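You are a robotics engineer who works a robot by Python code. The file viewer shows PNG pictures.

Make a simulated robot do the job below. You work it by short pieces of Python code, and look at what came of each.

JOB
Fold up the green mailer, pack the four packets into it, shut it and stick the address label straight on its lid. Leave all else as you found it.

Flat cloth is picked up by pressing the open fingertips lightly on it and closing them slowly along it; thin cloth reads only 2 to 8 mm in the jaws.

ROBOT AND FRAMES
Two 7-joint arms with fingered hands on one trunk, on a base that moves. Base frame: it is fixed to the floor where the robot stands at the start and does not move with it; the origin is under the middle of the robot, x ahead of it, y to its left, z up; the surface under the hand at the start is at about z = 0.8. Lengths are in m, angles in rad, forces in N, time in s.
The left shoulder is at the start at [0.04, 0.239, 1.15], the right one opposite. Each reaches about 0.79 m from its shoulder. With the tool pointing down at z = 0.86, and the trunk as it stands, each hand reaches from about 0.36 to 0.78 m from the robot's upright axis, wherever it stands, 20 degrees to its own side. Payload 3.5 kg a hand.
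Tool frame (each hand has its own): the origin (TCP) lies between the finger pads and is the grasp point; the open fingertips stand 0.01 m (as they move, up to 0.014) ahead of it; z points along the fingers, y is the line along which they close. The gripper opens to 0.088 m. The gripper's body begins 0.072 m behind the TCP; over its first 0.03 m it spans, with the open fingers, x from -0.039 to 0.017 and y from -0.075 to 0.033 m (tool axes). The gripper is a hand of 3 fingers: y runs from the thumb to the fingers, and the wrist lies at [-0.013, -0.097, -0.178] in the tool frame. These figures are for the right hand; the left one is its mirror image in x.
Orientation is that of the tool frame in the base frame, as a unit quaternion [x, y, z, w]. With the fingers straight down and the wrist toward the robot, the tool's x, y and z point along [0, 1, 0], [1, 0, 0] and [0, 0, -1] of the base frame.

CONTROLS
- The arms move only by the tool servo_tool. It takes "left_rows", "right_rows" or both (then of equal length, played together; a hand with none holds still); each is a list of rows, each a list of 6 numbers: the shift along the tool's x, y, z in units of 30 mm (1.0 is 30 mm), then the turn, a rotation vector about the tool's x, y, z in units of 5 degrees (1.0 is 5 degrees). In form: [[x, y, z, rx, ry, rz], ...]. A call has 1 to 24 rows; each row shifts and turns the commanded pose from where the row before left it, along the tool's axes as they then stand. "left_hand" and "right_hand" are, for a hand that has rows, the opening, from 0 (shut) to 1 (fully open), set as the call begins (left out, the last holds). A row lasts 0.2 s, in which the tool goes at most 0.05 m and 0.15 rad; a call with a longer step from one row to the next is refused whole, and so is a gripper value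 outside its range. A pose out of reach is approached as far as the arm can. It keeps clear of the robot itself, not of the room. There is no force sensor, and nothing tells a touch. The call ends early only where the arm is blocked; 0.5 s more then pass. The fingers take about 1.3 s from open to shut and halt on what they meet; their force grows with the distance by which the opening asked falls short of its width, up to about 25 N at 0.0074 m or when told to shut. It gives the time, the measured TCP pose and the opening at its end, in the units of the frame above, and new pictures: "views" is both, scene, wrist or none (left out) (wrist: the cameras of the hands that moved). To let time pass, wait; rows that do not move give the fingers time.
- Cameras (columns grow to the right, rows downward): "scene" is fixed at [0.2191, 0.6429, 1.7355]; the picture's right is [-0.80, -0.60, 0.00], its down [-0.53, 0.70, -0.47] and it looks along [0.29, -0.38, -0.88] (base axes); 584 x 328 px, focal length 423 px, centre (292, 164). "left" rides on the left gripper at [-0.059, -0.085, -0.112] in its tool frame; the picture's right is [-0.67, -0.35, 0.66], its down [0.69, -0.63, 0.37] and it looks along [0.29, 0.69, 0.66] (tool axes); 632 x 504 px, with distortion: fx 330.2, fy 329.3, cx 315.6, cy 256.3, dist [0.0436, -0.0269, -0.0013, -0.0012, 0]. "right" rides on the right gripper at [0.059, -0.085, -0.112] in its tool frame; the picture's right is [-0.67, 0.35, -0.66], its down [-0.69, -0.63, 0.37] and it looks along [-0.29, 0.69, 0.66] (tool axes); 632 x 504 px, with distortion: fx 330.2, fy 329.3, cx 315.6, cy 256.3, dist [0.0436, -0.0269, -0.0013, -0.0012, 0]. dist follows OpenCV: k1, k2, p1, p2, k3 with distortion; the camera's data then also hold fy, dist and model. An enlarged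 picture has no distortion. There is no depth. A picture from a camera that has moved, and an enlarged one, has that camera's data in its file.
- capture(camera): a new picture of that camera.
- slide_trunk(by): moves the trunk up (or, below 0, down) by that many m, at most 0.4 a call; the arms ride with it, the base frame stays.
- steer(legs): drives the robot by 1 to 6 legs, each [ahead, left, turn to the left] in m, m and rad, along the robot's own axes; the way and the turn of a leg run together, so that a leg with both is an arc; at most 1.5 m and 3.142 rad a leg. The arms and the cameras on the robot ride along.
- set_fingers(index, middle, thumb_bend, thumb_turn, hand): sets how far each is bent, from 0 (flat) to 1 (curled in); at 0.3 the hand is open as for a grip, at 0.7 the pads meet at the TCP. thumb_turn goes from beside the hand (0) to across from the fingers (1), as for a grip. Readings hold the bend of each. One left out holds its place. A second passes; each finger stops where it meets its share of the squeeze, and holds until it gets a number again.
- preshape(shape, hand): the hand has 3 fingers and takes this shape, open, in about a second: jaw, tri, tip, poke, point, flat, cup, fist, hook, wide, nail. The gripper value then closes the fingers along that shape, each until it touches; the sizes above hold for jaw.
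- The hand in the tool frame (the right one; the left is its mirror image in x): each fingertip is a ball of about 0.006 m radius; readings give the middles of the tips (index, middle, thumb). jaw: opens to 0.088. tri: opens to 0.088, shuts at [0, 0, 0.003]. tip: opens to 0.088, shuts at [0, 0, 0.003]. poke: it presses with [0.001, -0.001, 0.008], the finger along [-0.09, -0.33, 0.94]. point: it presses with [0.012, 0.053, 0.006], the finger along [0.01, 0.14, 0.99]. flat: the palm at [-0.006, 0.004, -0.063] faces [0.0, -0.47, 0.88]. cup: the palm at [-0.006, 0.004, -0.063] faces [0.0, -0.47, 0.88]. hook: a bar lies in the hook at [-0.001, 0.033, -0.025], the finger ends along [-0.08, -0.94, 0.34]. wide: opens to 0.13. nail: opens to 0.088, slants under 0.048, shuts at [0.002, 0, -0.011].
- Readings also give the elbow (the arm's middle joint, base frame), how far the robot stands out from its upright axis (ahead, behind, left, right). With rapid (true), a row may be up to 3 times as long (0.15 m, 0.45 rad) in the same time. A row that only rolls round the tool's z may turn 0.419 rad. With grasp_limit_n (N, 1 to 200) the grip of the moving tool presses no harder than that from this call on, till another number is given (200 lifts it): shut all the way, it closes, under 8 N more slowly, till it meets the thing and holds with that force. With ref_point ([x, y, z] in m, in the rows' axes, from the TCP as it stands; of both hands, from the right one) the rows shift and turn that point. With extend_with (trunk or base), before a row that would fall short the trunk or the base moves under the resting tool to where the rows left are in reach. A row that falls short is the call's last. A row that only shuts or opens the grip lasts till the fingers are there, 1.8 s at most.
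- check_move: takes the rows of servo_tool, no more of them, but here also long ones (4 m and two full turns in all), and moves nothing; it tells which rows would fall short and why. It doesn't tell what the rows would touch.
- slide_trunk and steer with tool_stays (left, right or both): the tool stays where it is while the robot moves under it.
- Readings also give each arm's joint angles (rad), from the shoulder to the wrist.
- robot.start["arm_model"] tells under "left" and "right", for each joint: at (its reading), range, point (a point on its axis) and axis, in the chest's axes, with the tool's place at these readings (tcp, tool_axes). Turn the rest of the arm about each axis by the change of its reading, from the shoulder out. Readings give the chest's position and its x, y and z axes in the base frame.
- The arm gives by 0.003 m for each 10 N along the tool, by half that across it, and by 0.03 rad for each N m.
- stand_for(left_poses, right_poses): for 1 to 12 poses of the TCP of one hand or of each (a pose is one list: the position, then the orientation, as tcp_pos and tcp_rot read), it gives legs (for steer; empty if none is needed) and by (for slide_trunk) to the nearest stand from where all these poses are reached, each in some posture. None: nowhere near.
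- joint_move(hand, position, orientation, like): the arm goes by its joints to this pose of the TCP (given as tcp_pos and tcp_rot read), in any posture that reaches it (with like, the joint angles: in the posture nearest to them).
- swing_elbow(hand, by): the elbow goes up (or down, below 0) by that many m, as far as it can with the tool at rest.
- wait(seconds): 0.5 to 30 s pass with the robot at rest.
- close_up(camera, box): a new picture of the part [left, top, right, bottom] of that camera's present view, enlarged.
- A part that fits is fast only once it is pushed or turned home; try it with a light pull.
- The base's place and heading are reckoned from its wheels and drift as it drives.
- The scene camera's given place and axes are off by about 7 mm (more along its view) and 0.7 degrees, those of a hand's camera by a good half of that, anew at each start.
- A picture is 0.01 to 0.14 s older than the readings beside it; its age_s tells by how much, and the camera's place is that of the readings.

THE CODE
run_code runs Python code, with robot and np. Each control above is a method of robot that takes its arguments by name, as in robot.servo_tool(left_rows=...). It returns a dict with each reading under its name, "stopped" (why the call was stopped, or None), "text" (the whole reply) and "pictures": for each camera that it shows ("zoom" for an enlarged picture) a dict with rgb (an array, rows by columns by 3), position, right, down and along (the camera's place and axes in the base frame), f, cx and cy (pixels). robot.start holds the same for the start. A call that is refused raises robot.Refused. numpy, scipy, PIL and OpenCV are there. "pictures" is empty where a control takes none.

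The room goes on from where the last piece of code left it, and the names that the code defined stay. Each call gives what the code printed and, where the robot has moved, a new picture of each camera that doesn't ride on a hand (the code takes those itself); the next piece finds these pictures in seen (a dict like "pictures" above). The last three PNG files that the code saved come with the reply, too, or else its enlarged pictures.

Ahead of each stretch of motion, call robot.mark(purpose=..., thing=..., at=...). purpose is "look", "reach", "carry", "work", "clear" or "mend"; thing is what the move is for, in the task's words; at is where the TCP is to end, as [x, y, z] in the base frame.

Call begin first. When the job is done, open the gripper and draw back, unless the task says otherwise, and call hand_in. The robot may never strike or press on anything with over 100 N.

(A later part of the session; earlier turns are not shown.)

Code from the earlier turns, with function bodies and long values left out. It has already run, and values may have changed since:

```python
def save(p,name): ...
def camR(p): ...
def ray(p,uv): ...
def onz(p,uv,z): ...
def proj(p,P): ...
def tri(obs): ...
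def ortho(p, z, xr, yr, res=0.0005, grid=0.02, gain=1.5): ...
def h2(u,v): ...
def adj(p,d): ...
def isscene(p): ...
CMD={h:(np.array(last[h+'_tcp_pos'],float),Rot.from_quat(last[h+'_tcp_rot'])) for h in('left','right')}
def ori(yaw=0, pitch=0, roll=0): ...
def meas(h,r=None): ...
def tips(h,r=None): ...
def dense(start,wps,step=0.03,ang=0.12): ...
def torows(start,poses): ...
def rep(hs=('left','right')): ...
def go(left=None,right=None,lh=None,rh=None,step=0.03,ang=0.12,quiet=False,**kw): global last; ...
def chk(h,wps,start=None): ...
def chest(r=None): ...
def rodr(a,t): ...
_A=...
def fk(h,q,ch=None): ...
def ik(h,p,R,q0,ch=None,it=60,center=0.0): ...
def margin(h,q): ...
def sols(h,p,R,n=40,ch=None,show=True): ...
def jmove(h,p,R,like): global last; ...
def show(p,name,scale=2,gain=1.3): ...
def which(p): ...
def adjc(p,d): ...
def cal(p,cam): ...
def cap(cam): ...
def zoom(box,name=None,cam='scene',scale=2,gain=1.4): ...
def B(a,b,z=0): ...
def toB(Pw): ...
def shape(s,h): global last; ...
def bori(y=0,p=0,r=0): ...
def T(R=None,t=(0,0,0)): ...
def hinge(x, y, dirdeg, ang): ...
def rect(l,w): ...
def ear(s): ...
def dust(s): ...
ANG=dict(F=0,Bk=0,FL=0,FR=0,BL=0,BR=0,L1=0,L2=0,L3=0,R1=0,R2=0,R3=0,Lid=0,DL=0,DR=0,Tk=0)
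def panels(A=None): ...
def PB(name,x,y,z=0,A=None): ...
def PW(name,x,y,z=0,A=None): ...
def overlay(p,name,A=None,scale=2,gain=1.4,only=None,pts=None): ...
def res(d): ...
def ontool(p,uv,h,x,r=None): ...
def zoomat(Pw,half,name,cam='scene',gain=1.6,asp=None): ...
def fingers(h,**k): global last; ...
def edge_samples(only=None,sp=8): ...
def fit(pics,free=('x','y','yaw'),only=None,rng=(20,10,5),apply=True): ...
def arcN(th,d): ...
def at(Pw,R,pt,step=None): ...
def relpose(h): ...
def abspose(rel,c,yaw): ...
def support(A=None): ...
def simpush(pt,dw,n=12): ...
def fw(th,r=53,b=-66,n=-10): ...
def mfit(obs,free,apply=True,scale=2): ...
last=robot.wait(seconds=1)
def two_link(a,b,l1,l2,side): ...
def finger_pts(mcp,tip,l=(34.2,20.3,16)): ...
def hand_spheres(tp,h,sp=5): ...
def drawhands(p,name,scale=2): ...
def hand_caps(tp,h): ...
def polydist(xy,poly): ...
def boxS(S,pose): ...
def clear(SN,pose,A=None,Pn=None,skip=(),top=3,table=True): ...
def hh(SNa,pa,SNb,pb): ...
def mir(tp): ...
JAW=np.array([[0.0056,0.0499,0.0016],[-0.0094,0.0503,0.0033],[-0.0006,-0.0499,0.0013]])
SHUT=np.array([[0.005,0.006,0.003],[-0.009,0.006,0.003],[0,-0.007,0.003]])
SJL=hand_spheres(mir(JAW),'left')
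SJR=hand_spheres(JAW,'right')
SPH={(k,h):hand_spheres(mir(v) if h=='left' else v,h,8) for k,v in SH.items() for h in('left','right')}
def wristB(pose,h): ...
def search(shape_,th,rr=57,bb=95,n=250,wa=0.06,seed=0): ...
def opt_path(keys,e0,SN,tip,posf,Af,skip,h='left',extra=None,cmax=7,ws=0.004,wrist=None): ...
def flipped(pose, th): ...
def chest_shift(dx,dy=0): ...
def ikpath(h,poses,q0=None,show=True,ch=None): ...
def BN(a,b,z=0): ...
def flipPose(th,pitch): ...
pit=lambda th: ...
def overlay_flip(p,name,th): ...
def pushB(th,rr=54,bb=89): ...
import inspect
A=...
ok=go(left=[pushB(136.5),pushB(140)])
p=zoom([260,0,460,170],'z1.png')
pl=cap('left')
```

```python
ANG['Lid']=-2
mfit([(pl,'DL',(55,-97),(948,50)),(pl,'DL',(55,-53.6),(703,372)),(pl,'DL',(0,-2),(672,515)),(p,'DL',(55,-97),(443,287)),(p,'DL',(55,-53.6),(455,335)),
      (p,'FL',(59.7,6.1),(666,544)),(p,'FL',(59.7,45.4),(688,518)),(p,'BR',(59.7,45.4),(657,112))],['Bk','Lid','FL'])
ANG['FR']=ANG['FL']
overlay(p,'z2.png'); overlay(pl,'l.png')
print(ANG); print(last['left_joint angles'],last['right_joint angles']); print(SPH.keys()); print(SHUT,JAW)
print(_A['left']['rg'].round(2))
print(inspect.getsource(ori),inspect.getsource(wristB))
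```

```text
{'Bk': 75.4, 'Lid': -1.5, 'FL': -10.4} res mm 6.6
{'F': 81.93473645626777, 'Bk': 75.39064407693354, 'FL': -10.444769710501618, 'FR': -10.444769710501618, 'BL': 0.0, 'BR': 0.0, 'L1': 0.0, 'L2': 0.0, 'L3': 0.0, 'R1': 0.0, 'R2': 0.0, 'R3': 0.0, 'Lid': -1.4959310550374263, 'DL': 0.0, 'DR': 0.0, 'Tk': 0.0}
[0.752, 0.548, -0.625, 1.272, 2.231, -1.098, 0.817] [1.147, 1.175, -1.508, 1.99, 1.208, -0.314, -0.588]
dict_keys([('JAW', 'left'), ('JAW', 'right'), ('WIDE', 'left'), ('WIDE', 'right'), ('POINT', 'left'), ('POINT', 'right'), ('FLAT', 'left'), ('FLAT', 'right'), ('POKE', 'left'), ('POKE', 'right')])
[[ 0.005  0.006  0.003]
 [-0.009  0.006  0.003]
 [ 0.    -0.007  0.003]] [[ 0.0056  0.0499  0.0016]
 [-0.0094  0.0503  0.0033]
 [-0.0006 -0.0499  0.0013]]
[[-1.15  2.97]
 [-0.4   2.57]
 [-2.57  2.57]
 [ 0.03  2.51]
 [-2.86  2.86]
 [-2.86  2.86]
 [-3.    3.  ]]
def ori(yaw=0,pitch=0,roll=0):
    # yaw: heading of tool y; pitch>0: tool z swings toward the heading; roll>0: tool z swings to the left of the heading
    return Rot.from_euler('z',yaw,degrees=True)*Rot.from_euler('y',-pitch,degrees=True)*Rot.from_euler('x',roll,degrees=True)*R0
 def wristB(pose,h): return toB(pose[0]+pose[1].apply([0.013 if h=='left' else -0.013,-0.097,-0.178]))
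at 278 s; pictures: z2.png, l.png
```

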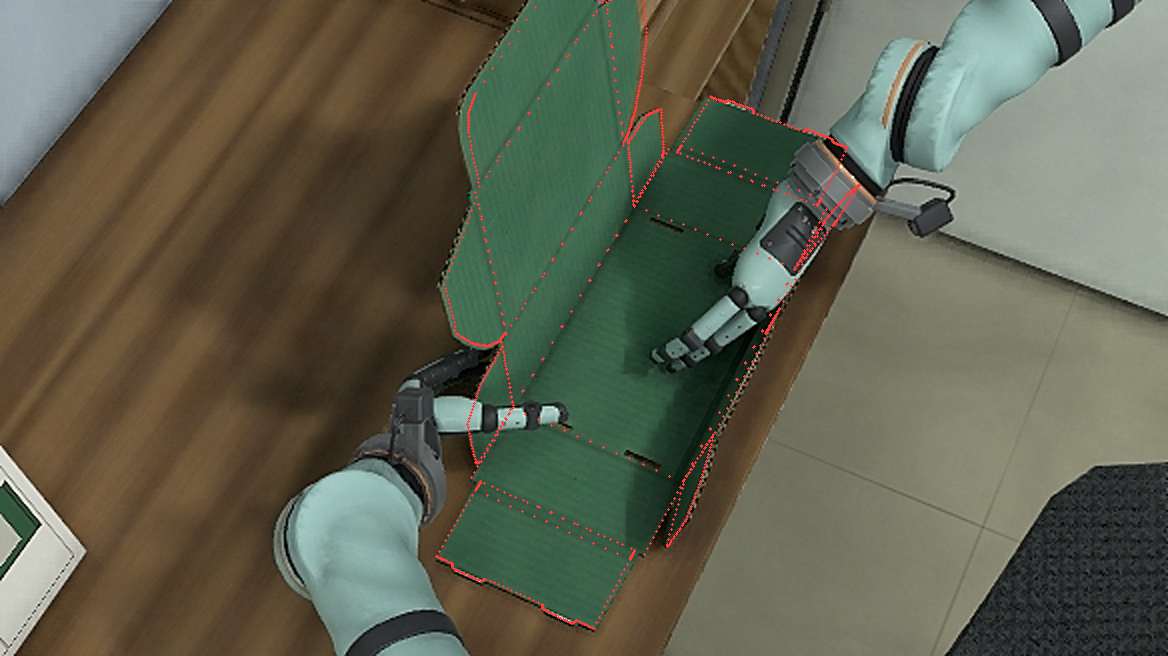

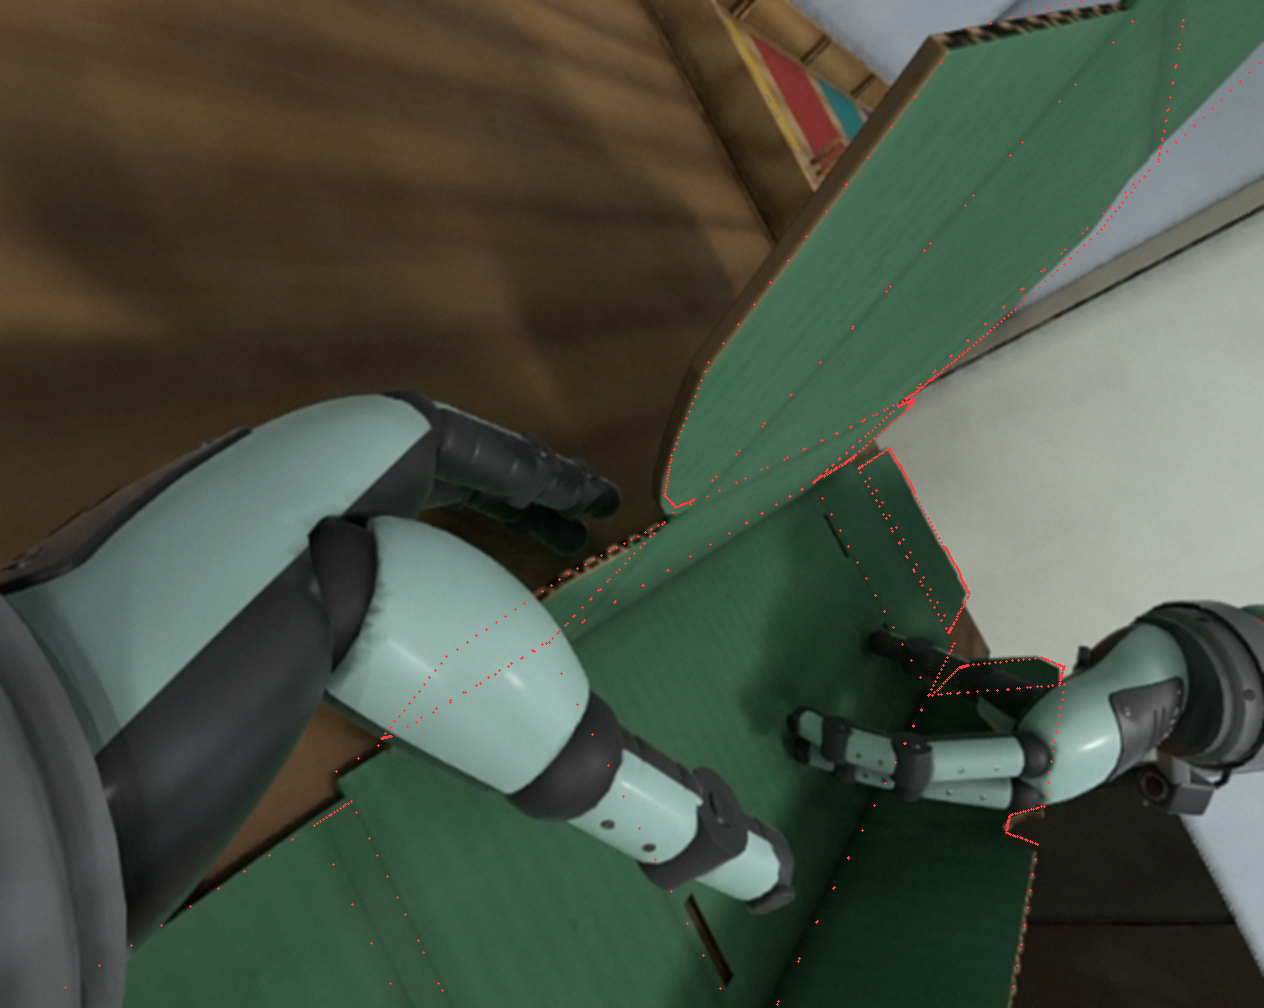

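```python
FTL=np.array([0.002,0.050,0.0025])   # between the left index and middle tips
THL=np.array([0.0006,-0.0499,0.0013])
def Aw(**k):
    A=dict(ANG); A.update(k); return A
def wr(w): return 0.05*max(0,110-w[2])+0.03*max(0,w[0]-60)
def exR(pose,k): 
    d=hh(SJL,pose,SJR,meas('right'))[0]; return max(0,15-d)*0.5
print('now',toB(tips('left')))
sg=1
pBL=opt_path([0,20,45,70,95,120,145,165],(-30,-22,-70),SJL,FTL,lambda k:B(*PB('BL',44,-32,-10,Aw(BL=k))),lambda k:Aw(BL=k),[('idx3','BL'),('mid3','BL')],extra=exR,wrist=wr,cmax=8)
for k,e,pose in pBL: print(k,toB(pose[0]+pose[1].apply(FTL)).round(),toB(pose[0]+pose[1].apply(THL)).round(),clear(SJL,pose,Aw(BL=k),top=2))
pFL=opt_path([165,145,120,95,70,45,20,-10],(0,0,-55),SJL,THL,lambda k:B(*PB('FL',44,32,-10,Aw(FL=k,BL=85))),lambda k:Aw(FL=k,BL=85),[('th2','FL')],extra=exR,wrist=wr,cmax=8)
for k,e,pose in pFL: print(k,toB(pose[0]+pose[1].apply(FTL)).round(),toB(pose[0]+pose[1].apply(THL)).round(),clear(SJL,pose,Aw(FL=k,BL=85),top=2))
```

```text
now [[ 96.1044  99.0329  37.7189]
 [ 92.0699 102.6783  24.3023]
 [ 20.3466 149.3822  77.2489]]
0 [-34. -15. -70.] [(8.0, 'mid2', 'BL'), (18.4, 'mid3', 'table')] wrist [ 73. 369. 115.]
20 [-34. -15. -70.] [(10.6, 'idx2', 'BL'), (19.4, 'mid3', 'L1')] wrist [ 57. 369. 118.]
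45 [-34. -15. -70.] [(12.1, 'idx2', 'BL'), (24.0, 'mid3', 'L1')] wrist [ 40. 363. 123.]
70 [-34. -15. -70.] [(11.3, 'idx2', 'BL'), (27.5, 'mid3', 'L1')] wrist [ 26. 349. 127.]
95 [-34. -15. -70.] [(8.5, 'idx2', 'BL'), (29.2, 'mid3', 'L1')] wrist [ 20. 331. 128.]
120 [-22. -10. -72.] [(8.0, 'idx2', 'BL'), (11.9, 'th2', 'FL')] wrist [-30. 309. 111.]
145 [ -2.  -7. -69.] [(7.9, 'idx2', 'BL'), (8.0, 'th2', 'F')] wrist [-91. 256. 110.]
165 [  7.   2. -61.] [(7.5, 'idx2', 'BL'), (8.0, 'flange', 'FL')] wrist [-116.  211.  110.]
0 [ 83. 152.  28.] [  4. 206.  56.] [(-0.1, 'idx3', 'BL'), (18.4, 'mid3', 'table')]
20 [ 68. 153.  32.] [-11. 207.  60.] [(-0.8, 'idx3', 'BL'), (19.4, 'mid3', 'L1')]
45 [ 50. 146.  37.] [-29. 200.  64.] [(-1.4, 'idx3', 'BL'), (24.0, 'mid3', 'L1')]
70 [ 37. 133.  41.] [-43. 187.  68.] [(-1.5, 'idx3', 'BL'), (27.5, 'mid3', 'L1')]
95 [ 30. 114.  42.] [-49. 168.  70.] [(-1.1, 'idx3', 'BL'), (29.2, 'mid3', 'L1')]
120 [32. 95. 42.] [-59. 132.  61.] [(0.3, 'idx3', 'BL'), (11.9, 'th2', 'FL')]
145 [41. 78. 39.] [-58.  83.  53.] [(1.1, 'idx3', 'BL'), (8.0, 'th2', 'F')]
165 [53. 68. 36.] [-46.  56.  35.] [(0.2, 'mid3', 'BL'), (8.0, 'flange', 'FL')]
165 [ -9.  10. -47.] [(8.0, 'mid1', 'BL'), (9.7, 'th1', 'FL')] wrist [-93. 216. 138.]
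145 [ -9.  15. -44.] [(8.0, 'mid1', 'BL'), (11.6, 'mid3', 'Bk')] wrist [-89. 223. 140.]
120 [-11.  21. -44.] [(8.0, 'mid3', 'Bk'), (8.0, 'mid3', 'Lid')] wrist [-86. 242. 134.]
95 [-14.  23. -43.] [(8.0, 'mid3', 'BL'), (9.5, 'mid3', 'Lid')] wrist [-84. 263. 133.]
70 [-10.  27. -44.] [(8.0, 'mid3', 'BL'), (9.1, 'th1', 'FL')] wrist [-103.  281.  124.]
45 [  4.  31. -47.] [(8.0, 'th1', 'FL'), (27.8, 'th2', 'L1')] wrist [-154.  280.  108.]
20 [ 21.  39. -50.] [(7.9, 'th1', 'FL'), (25.2, 'th2', 'L1')] wrist [-213.  252.   86.]
-10 [ 38.  50. -48.] [(7.9, 'th1', 'FL'), (24.9, 'th2', 'table')] wrist [-265.  190.   65.]
165 [48. 53. 51.] [-49.  68.  35.] [(-0.1, 'th2', 'FL'), (8.0, 'mid1', 'BL')]
145 [59. 62. 60.] [-37.  78.  36.] [(-0.1, 'th2', 'FL'), (8.0, 'mid1', 'BL')]
120 [65. 77. 71.] [-27.  95.  38.] [(-0.1, 'th2', 'FL'), (8.0, 'mid3', 'Bk')]
95 [64. 93. 75.] [-26. 114.  38.] [(-0.1, 'th2', 'FL'), (8.0, 'mid3', 'BL')]
70 [ 56. 117.  81.] [-32. 133.  37.] [(-0.1, 'th2', 'FL'), (8.0, 'mid3', 'BL')]
45 [ 40. 152.  85.] [-46. 146.  35.] [(-0.1, 'th2', 'FL'), (27.8, 'th2', 'L1')]
20 [ 10. 182.  93.] [-64. 153.  32.] [(-0.1, 'th2', 'FL'), (25.2, 'th2', 'L1')]
-10 [-35. 191. 104.] [-87. 150.  29.] [(-0.1, 'th2', 'FL'), (24.9, 'th2', 'table')]
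at 278 s; pictures: none, as the robot has not moved
```

```python
def pen(SN,pose,A,k):
    S,N=SN; Q,_=boxS(S,pose); M,poly=panels(A)[k]; L=(Q-M[:3,3])@M[:3,:3]
    d=np.hypot(polydist(L[:,:2],poly),np.maximum(np.abs(L[:,2]+1.4)-1.4,0))-S[:,3]; i=d.argmin(); return d[i],str(N[i]),L[i]
def simp(SN,start,wps,key,A0,other=None,step=0.006,every=3,panel=None):
    A=dict(A0); panel=panel or key; P=dense(start,wps,step,0.06); worst=(99,)
    for i,pose in enumerate(P):
        n=0
        while pen(SN,pose,A,panel)[0]<0 and n<40: A[key]+=1; n+=1
        d,nm,L=pen(SN,pose,A,panel); c=clear(SN,pose,A,skip=[('',panel)],top=1)[0]
        if c[0]<worst[0]: worst=c+(i,)
        if i%every==0 or i==len(P)-1: print(i,key,round(A[key]),'gap %.0f'%d,nm,L.round(),c,hh(SN,pose,*other) if other else '', 'JUMP' if n>14 else '')
    print('worst',worst); return A
def eI(k,tab): return [np.interp(k,[t[0] for t in tab],[t[1][i] for t in tab]) for i in range(3)]
tBL=[(0,(-32,-20,-72)),(95,(-30,-17,-66)),(130,(-18,-16,-62)),(168,(-4,-14,-56))]
def eBL(k,x=43,r=32): return at(B(*PB('BL',x,-r,-10,Aw(BL=k))),bori(*eI(k,tBL)),FTL)
wBL=[eBL(-8,41,36)]+[eBL(k) for k in (10,30,50,70,90,110,128,143,155,165)]
simp(SJL,CMD['left'],wBL,'BL',ANG,other=(SJR,meas('right')))
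ikpath('left',wBL[::2])
tFL=[(-25,(8,22,-50)),(60,(-2,24,-46)),(110,(-10,21,-45)),(168,(-8,10,-48))]
def eFL(k,x=43,r=32): return at(B(*PB('FL',x,r,-10,Aw(FL=k))),bori(*eI(k,tFL)),THL)
wFL=[eFL(k) for k in (-25,-5,15,35,55,75,95,112,128,143,155,165)]
simp(SJL,wFL[0],wFL[1:],'FL',Aw(BL=85),other=(SJR,meas('right')))
ikpath('left',wFL[::2]);
```

```text
0 BL 0 gap 11 mid3 [  1. -29. -20.] (10.8, 'mid3', 'Bk') (120.8, 'mid3', 'mid3') 
3 BL 0 gap 9 mid3 [ 19. -29. -18.] (15.1, 'idx3', 'Bk') (131.6, 'mid3', 'mid3') 
6 BL 0 gap 7 idx3 [ 31. -43. -16.] (20.8, 'mid3', 'table') (143.2, 'idx3', 'mid3') 
9 BL 4 gap 0 idx3 [ 39. -41.  -9.] (20.6, 'mid3', 'table') (143.6, 'idx3', 'mid3') 
12 BL 25 gap 1 idx3 [ 40. -39.  -9.] (20.0, 'mid3', 'L1') (136.2, 'idx3', 'mid3') 
15 BL 46 gap 0 idx3 [ 41. -39.  -9.] (23.6, 'mid3', 'L1') (125.6, 'idx3', 'mid3') 
18 BL 66 gap 0 idx3 [ 42. -39.  -9.] (26.5, 'mid3', 'L1') (112.8, 'idx3', 'mid3') 
21 BL 86 gap 0 idx3 [ 43. -39.  -9.] (28.4, 'mid3', 'L1') (98.9, 'idx3', 'mid3') 
24 BL 103 gap 1 idx3 [ 43. -39.  -9.] (26.4, 'th2', 'FL') (87.5, 'idx3', 'mid3') 
27 BL 117 gap 1 idx3 [ 44. -39.  -9.] (19.8, 'th2', 'FL') (78.7, 'idx3', 'mid3') 
30 BL 129 gap 0 idx3 [ 46. -39.  -9.] (15.6, 'th2', 'FL') (71.8, 'mid3', 'mid3') 
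33 BL 144 gap 1 idx3 [ 46. -39.  -9.] (15.2, 'th2', 'F') (67.3, 'mid3', 'mid3') 
36 BL 160 gap 0 idx3 [ 46. -39.  -9.] (14.7, 'idx2', 'Bk') (53.3, 'th2', 'idx1') 
37 BL 165 gap 1 idx3 [ 47. -39. -10.] (11.9, 'idx2', 'Bk') (47.9, 'th2', 'idx1') 
worst (10.8, 'mid3', 'Bk', 0)
  q [ 0.68  0.64 -0.56  1.39  2.15 -1.15  0.75] e 0.000 m 0.71 elb [0.24 0.38 0.95]
  q [ 0.6   0.69 -0.55  1.56  2.05 -1.1   0.82] e 0.000 m 0.81 elb [0.22 0.4  0.94]
  q [ 0.58  0.69 -0.58  1.7   1.9  -1.03  0.92] e 0.000 m 0.81 elb [0.21 0.4  0.94]
  q [ 0.59  0.67 -0.66  1.8   1.59 -0.9   1.15] e 0.000 m 0.71 elb [0.21 0.39 0.93]
  q [ 0.59  0.57 -0.7   1.88  1.11 -0.93  1.57] e 0.000 m 0.63 elb [0.21 0.37 0.92]
  q [ 0.57  0.46 -0.68  1.89  0.87 -1.06  1.78] e 0.000 m 0.63 elb [0.21 0.34 0.9 ]
0 FL -8 gap 1 th1 [ 58.  50. -12.] (24.2, 'th2', 'table') (120.6, 'th2', 'idx2') 
3 FL 7 gap 1 th1 [ 57.  47. -13.] (25.8, 'th2', 'L1') (120.2, 'th2', 'idx2') 
6 FL 23 gap 0 th2 [ 42.  32. -11.] (25.3, 'th2', 'L1') (116.3, 'th2', 'idx2') 
9 FL 43 gap 0 th2 [ 42.  32. -11.] (25.1, 'idx3', 'BL') (108.9, 'th2', 'idx2') 
12 FL 63 gap 0 th2 [ 42.  32. -11.] (14.9, 'idx3', 'BL') (98.6, 'th2', 'idx2') 
15 FL 83 gap 0 th2 [ 42.  32. -11.] (3.6, 'mid3', 'BL') (85.9, 'th2', 'idx2') 
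18 FL 102 gap 0 th2 [ 42.  32. -11.] (3.2, 'mid3', 'BL') (72.2, 'th2', 'idx2') 
21 FL 119 gap 1 th2 [ 42.  32. -11.] (7.4, 'mid3', 'Bk') (59.8, 'th2', 'idx2') 
24 FL 137 gap 1 th2 [ 42.  32. -11.] (6.1, 'mid1', 'BL') (47.2, 'th2', 'idx2') 
27 FL 156 gap 0 th2 [ 43.  32. -10.] (5.6, 'mid1', 'BL') (37.1, 'th2', 'idx2') 
29 FL 166 gap 0 th2 [ 43.  32. -10.] (6.1, 'mid1', 'BL') (34.5, 'th2', 'idx2') 
worst (0.3, 'mid3', 'BL', 16)
  q [-0.09  0.25 -0.58  2.21 -0.12 -0.7   1.39] e 0.000 m 0.31 elb [0.01 0.3  0.85]
  q [ 0.05  0.36 -0.55  2.17  0.04 -0.72  1.38] e 0.000 m 0.34 elb [0.05 0.33 0.86]
  q [ 0.19  0.4  -0.57  2.09  0.15 -0.73  1.36] e 0.000 m 0.42 elb [0.1  0.34 0.86]
  q [ 0.35  0.43 -0.63  1.99  0.29 -0.74  1.34] e 0.000 m 0.52 elb [0.15 0.34 0.87]
  q [ 0.42  0.39 -0.66  1.94  0.38 -0.8   1.37] e 0.000 m 0.58 elb [0.17 0.33 0.88]
  q [ 0.42  0.33 -0.67  1.92  0.42 -0.89  1.41] e 0.000 m 0.59 elb [0.17 0.31 0.87]
at 278 s; pictures: none, as the robot has not moved
```

```python
robot.mark(purpose='work',thing='green mailer',at=[float(v) for v in wBL[-1][0]])
ok=go(left=wBL,step=0.02)
p0=zoom([260,0,460,170],'z0.png')
overlay(p0,'z0.png',Aw(BL=165))
if ok:
    w=[eBL(140),eBL(115),eBL(90),at(B(22,140,58),bori(-15,-10,-60),FTL)]
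    robot.mark(purpose='clear',thing='green mailer',at=[float(v) for v in w[-1][0]])
    go(left=w,step=0.025)
    ANG['BL']=85
    p=zoom([260,0,460,170]); pl=cap('left'); overlay(p,'z2.png'); overlay(pl,'l.png')
```

```text
left tcp [ 0.4705 -0.0335  0.8545] err mm [ 1.1 -1.4  1.3] ang [ 0.2  0.2 -0. ] w 0.0817 bend [0.31, 0.3, 0.34, 0.97]
left tcp [0.4276 0.0425 0.873 ] err mm [0.2 0.7 1.6] ang [ 0.  -0.1  0.1] w 0.0824 bend [0.3, 0.3, 0.34, 0.97]
at 287 s; pictures: scene, z0.png, z2.png, l.png
```

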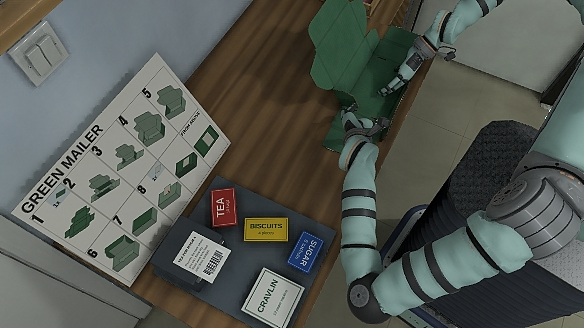

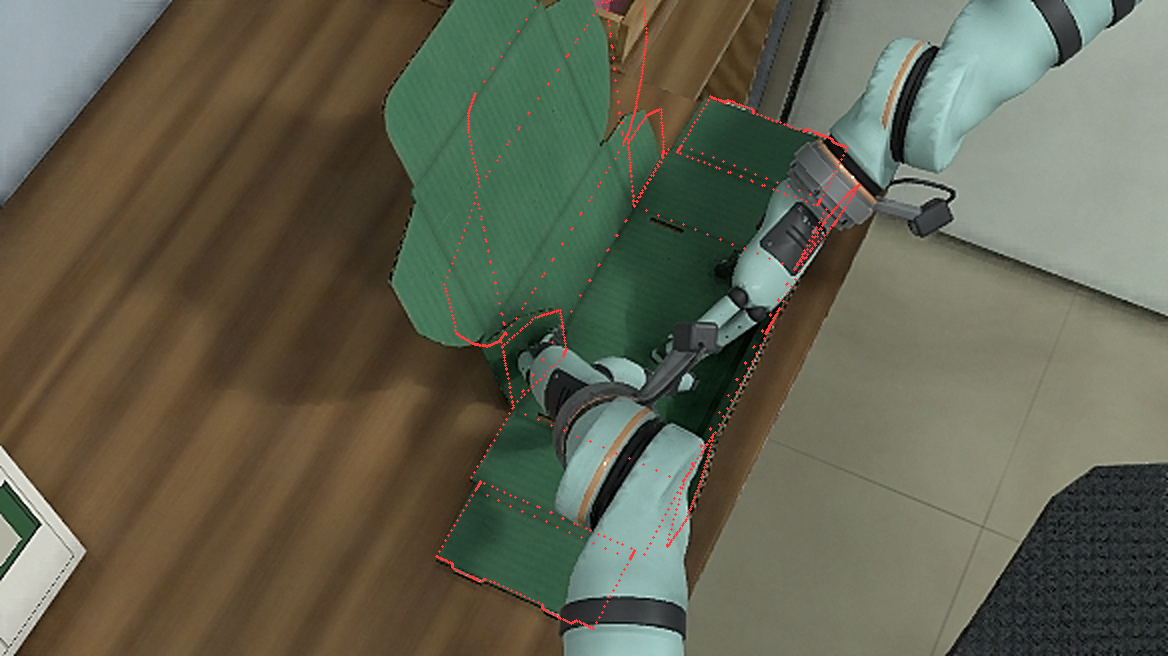

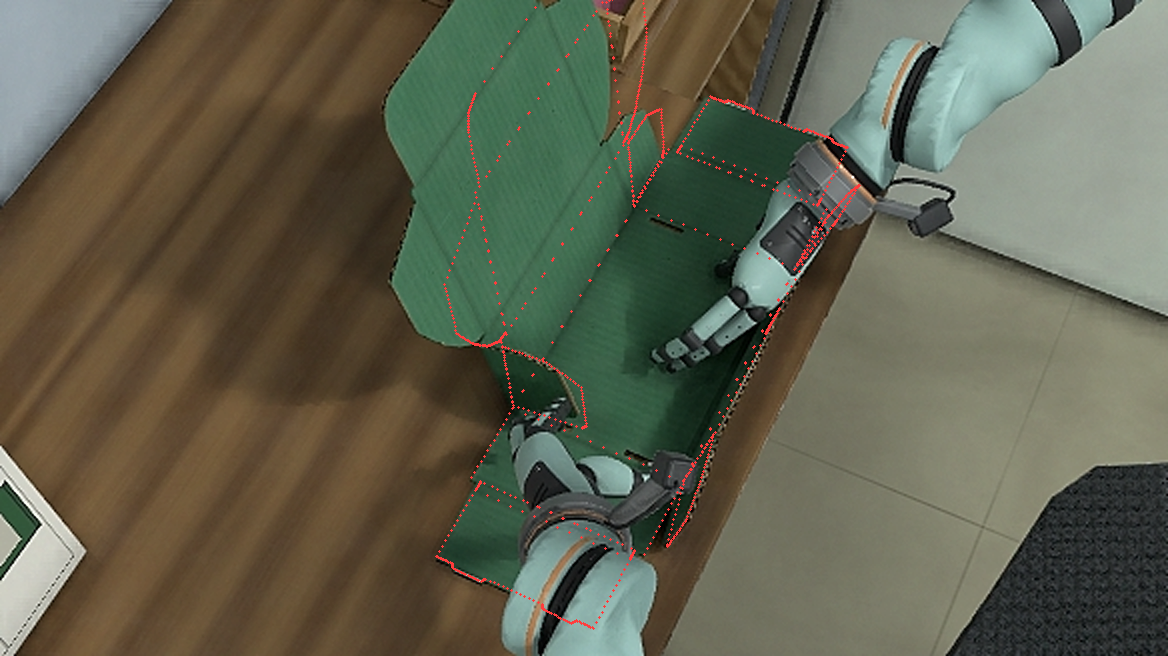

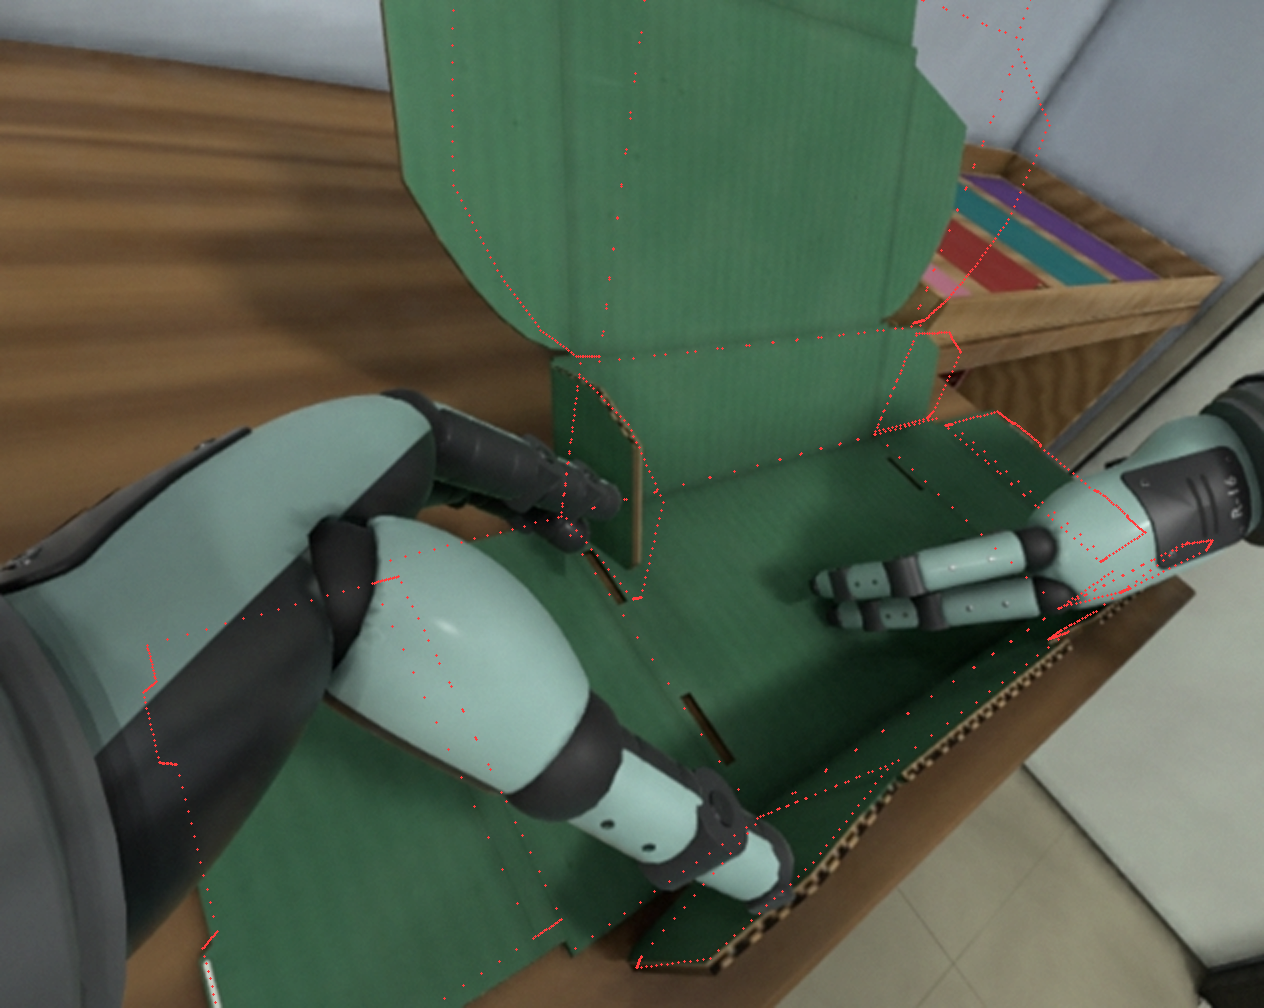

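```python
ANG['Bk']=66
mfit([(pl,'DL',(55,-53.6),(408,182)),(pl,'DL',(0,-2),(575,353)),(p,'DL',(55,-97),(403,248)),(p,'DL',(55,-53.6),(392,283)),(pl,'DR',(55,53.6),(926,242)),(pl,'DR',(55,97),(965,127)),
      (pl,'BL',(59.7,-6.1),(641,560)),(pl,'BL',(59.7,-45.4),(641,445))],['Bk','Lid','BL'])
overlay(p,'z2.png')
z=zoomat(B(40,105,20),60,'zl.png',cam='left',gain=1.8)
overlay(z,'zl2.png',gain=1.8)
```

```text
{'Bk': 61.0, 'Lid': -3.7, 'BL': 84.0} res mm 26.2
at 290 s; pictures: z2.png, zl.png, zl2.png
```

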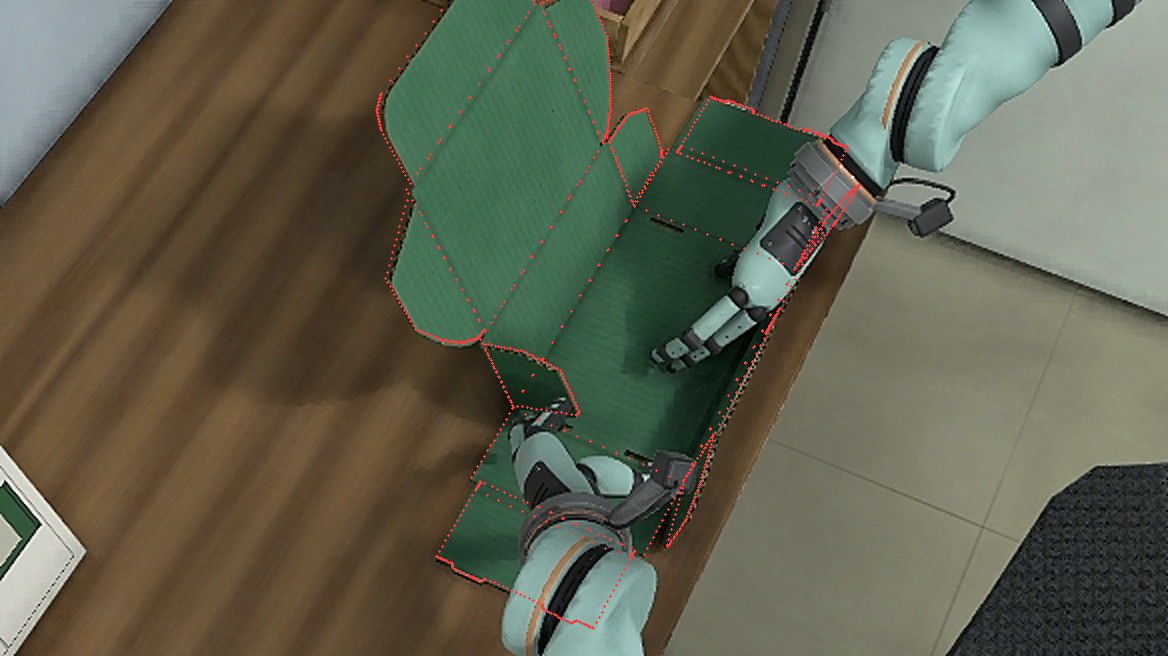

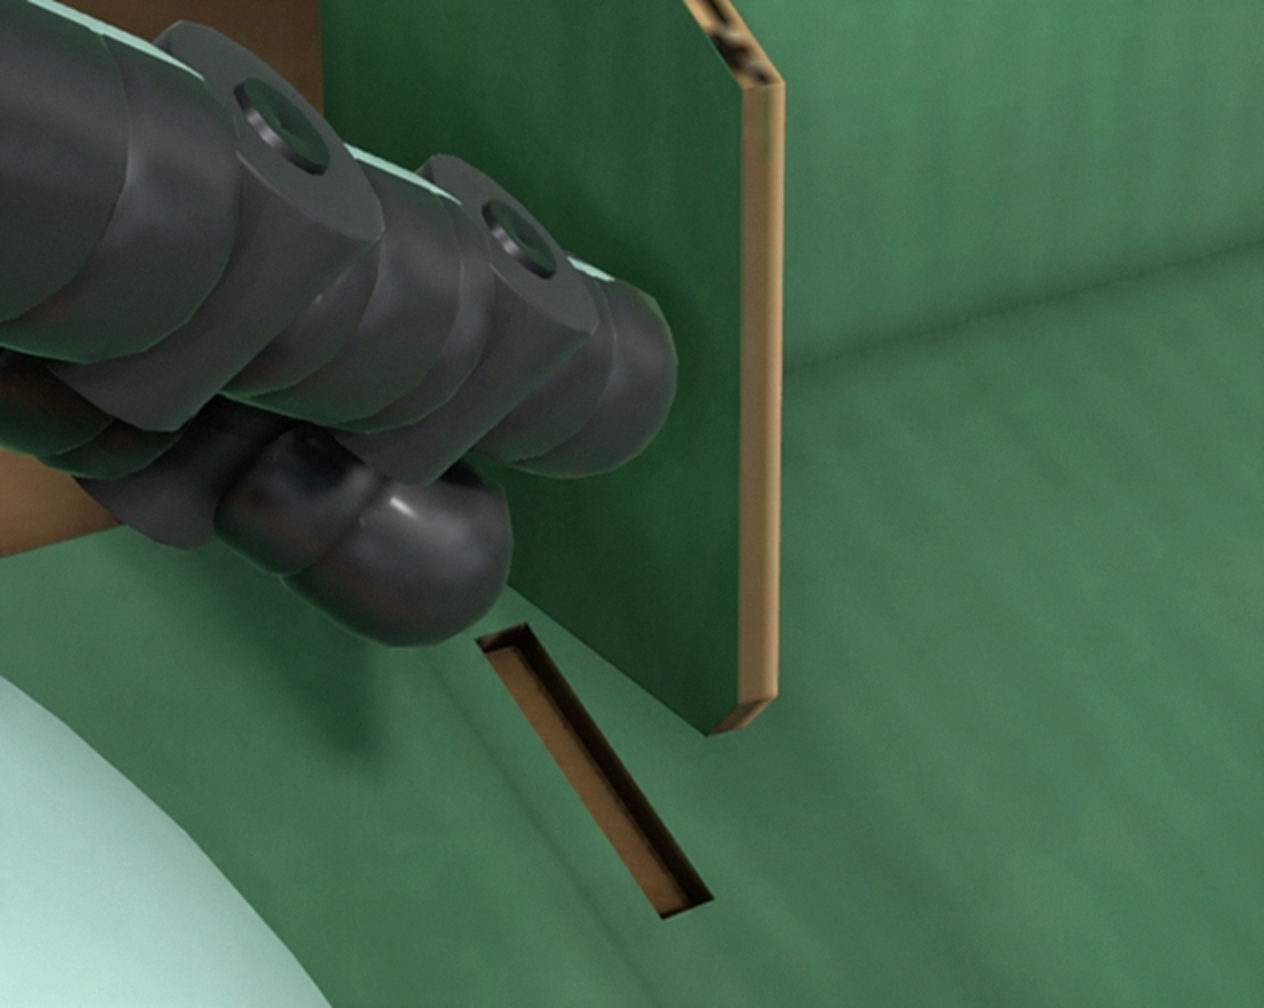

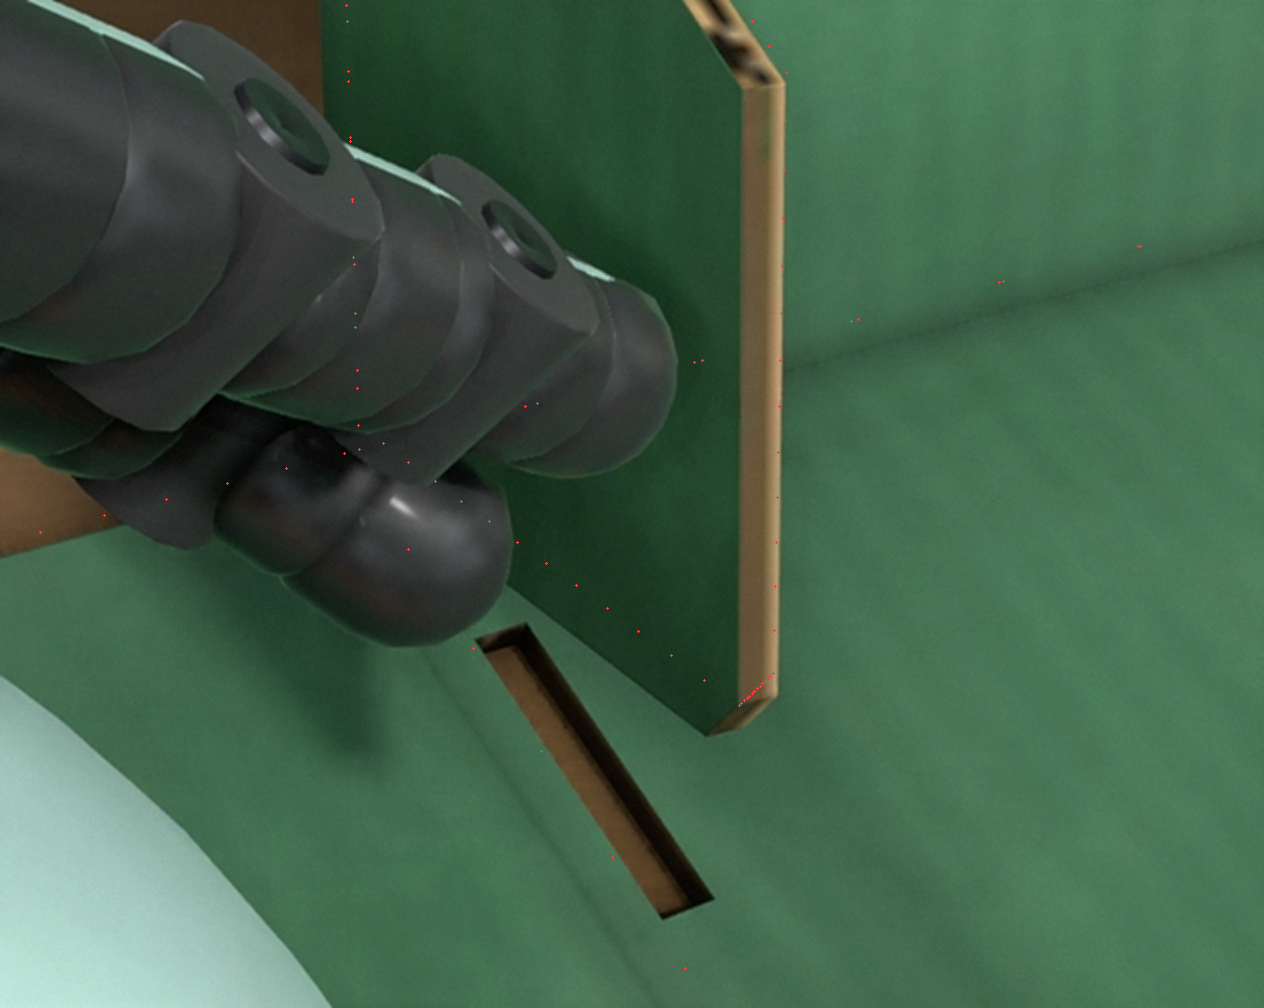

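```python
ANG['Bk']=62; ANG['Lid']=-3
wN=[at(B(70,150,48),bori(-28,-20,-72),FTL),at(B(104,128,34),bori(-32,-25,-78),FTL),pushB(56,48,100)]+[pushB(t,50,96) for t in (66,76,85,92)]
simp(SJL,CMD['left'],wN,'Bk',ANG,other=(SJR,meas('right')),every=2)
ikpath('left',wN);
```

```text
0 Bk 62 gap 62 mid3 [ 26. 144.  58.] (15.1, 'idx3', 'BL') (116.1, 'idx3', 'mid2') 
2 Bk 62 gap 55 mid3 [ 29. 146.  48.] (17.1, 'idx3', 'BL') (121.2, 'idx3', 'mid2') 
4 Bk 62 gap 49 mid3 [ 31. 148.  39.] (20.3, 'idx3', 'BL') (126.6, 'idx3', 'mid3') 
6 Bk 62 gap 44 idx3 [ 47. 144.  35.] (23.4, 'idx3', 'BL') (132.0, 'mid3', 'mid3') 
8 Bk 62 gap 40 idx3 [ 50. 146.  25.] (26.5, 'idx3', 'BL') (137.6, 'mid3', 'mid3') 
10 Bk 62 gap 34 idx3 [ 52. 145.  16.] (25.9, 'idx3', 'BL') (140.1, 'mid3', 'mid3') 
12 Bk 62 gap 26 idx3 [ 53. 139.   6.] (21.4, 'idx3', 'BL') (139.9, 'mid3', 'mid3') 
14 Bk 62 gap 20 idx3 [ 54. 134.  -3.] (17.0, 'idx3', 'BL') (140.3, 'mid3', 'mid3') 
16 Bk 62 gap 16 idx3 [ 55. 128. -12.] (15.0, 'idx3', 'BL') (141.5, 'mid3', 'mid3') 
18 Bk 62 gap 12 idx3 [ 54. 121. -16.] (12.6, 'idx3', 'BL') (137.6, 'mid3', 'mid3') 
20 Bk 62 gap 6 idx3 [ 50. 110. -15.] (8.8, 'idx3', 'BL') (128.2, 'mid3', 'mid3') 
22 Bk 62 gap 5 idx3 [ 47. 100. -14.] (10.2, 'idx3', 'BL') (119.1, 'mid3', 'mid3') 
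24 Bk 66 gap 0 idx3 [50. 96. -9.] (7.3, 'mid3', 'BL') (113.3, 'mid3', 'mid3') 
26 Bk 76 gap 0 idx3 [50. 96. -9.] (6.4, 'mid3', 'BL') (108.5, 'mid3', 'mid3') 
28 Bk 87 gap 0 mid3 [35. 99. -9.] (6.9, 'mid3', 'BL') (103.9, 'mid3', 'mid3') 
30 Bk 95 gap 0 mid3 [35. 99. -9.] (7.1, 'mid3', 'BL') (100.4, 'mid3', 'mid3') 
worst (6.4, 'mid3', 'BL', 26)
  q [ 0.7   0.83 -0.75  1.6   2.15 -0.85  0.78] e 0.000 m 0.72 elb [0.23 0.42 0.98]
  q [ 0.79  0.64 -0.69  1.28  2.3  -1.08  0.76] e 0.000 m 0.57 elb [0.26 0.37 0.96]
  q [ 0.76  0.56 -0.65  1.25  2.24 -1.08  0.82] e 0.000 m 0.62 elb [0.26 0.35 0.95]
  q [ 0.74  0.51 -0.58  1.25  2.23 -1.15  0.78] e 0.000 m 0.64 elb [0.26 0.34 0.94]
  q [ 0.72  0.48 -0.51  1.24  2.22 -1.24  0.72] e 0.000 m 0.64 elb [0.25 0.34 0.93]
  q [ 0.7   0.44 -0.44  1.23  2.22 -1.32  0.65] e 0.000 m 0.64 elb [0.25 0.33 0.92]
  q [ 0.69  0.41 -0.4   1.22  2.21 -1.39  0.6 ] e 0.000 m 0.66 elb [0.25 0.32 0.92]
at 290 s; pictures: none, as the robot has not moved
```

```python
wN[-1]=pushB(89,50,96)
robot.mark(purpose='mend',thing='green mailer',at=[float(v) for v in wN[-1][0]])
ok=go(left=wN[:3],step=0.03,quiet=True) and go(left=wN[3:],step=0.012)
p0=zoom([260,0,460,170]); overlay(p0,'z0.png',Aw(Bk=92))
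if ok:
    w=[pushB(76,50,96),pushB(64,50,100),at(B(98,135,40),bori(-32,-22,-76),FTL)]
    robot.mark(purpose='clear',thing='green mailer',at=[float(v) for v in w[-1][0]])
    go(left=w,step=0.02)
    p=zoom([260,0,460,170]); pl=cap('left'); overlay(p,'z2.png',Aw(Bk=75)); overlay(pl,'l.png',Aw(Bk=75))
```

```text
left tcp [0.4949 0.029  0.8594] err mm [0.4 0.6 0.9] ang [ 0.1 -0.2 -0. ] w 0.0825 bend [0.29, 0.3, 0.34, 0.97]
left tcp [0.5099 0.0618 0.8637] err mm [-0.8  0.7  0.8] ang [-0.1  0.   0.1] w 0.0818 bend [0.31, 0.3, 0.34, 0.97]
at 299 s; pictures: scene, z0.png, z2.png, l.png
```

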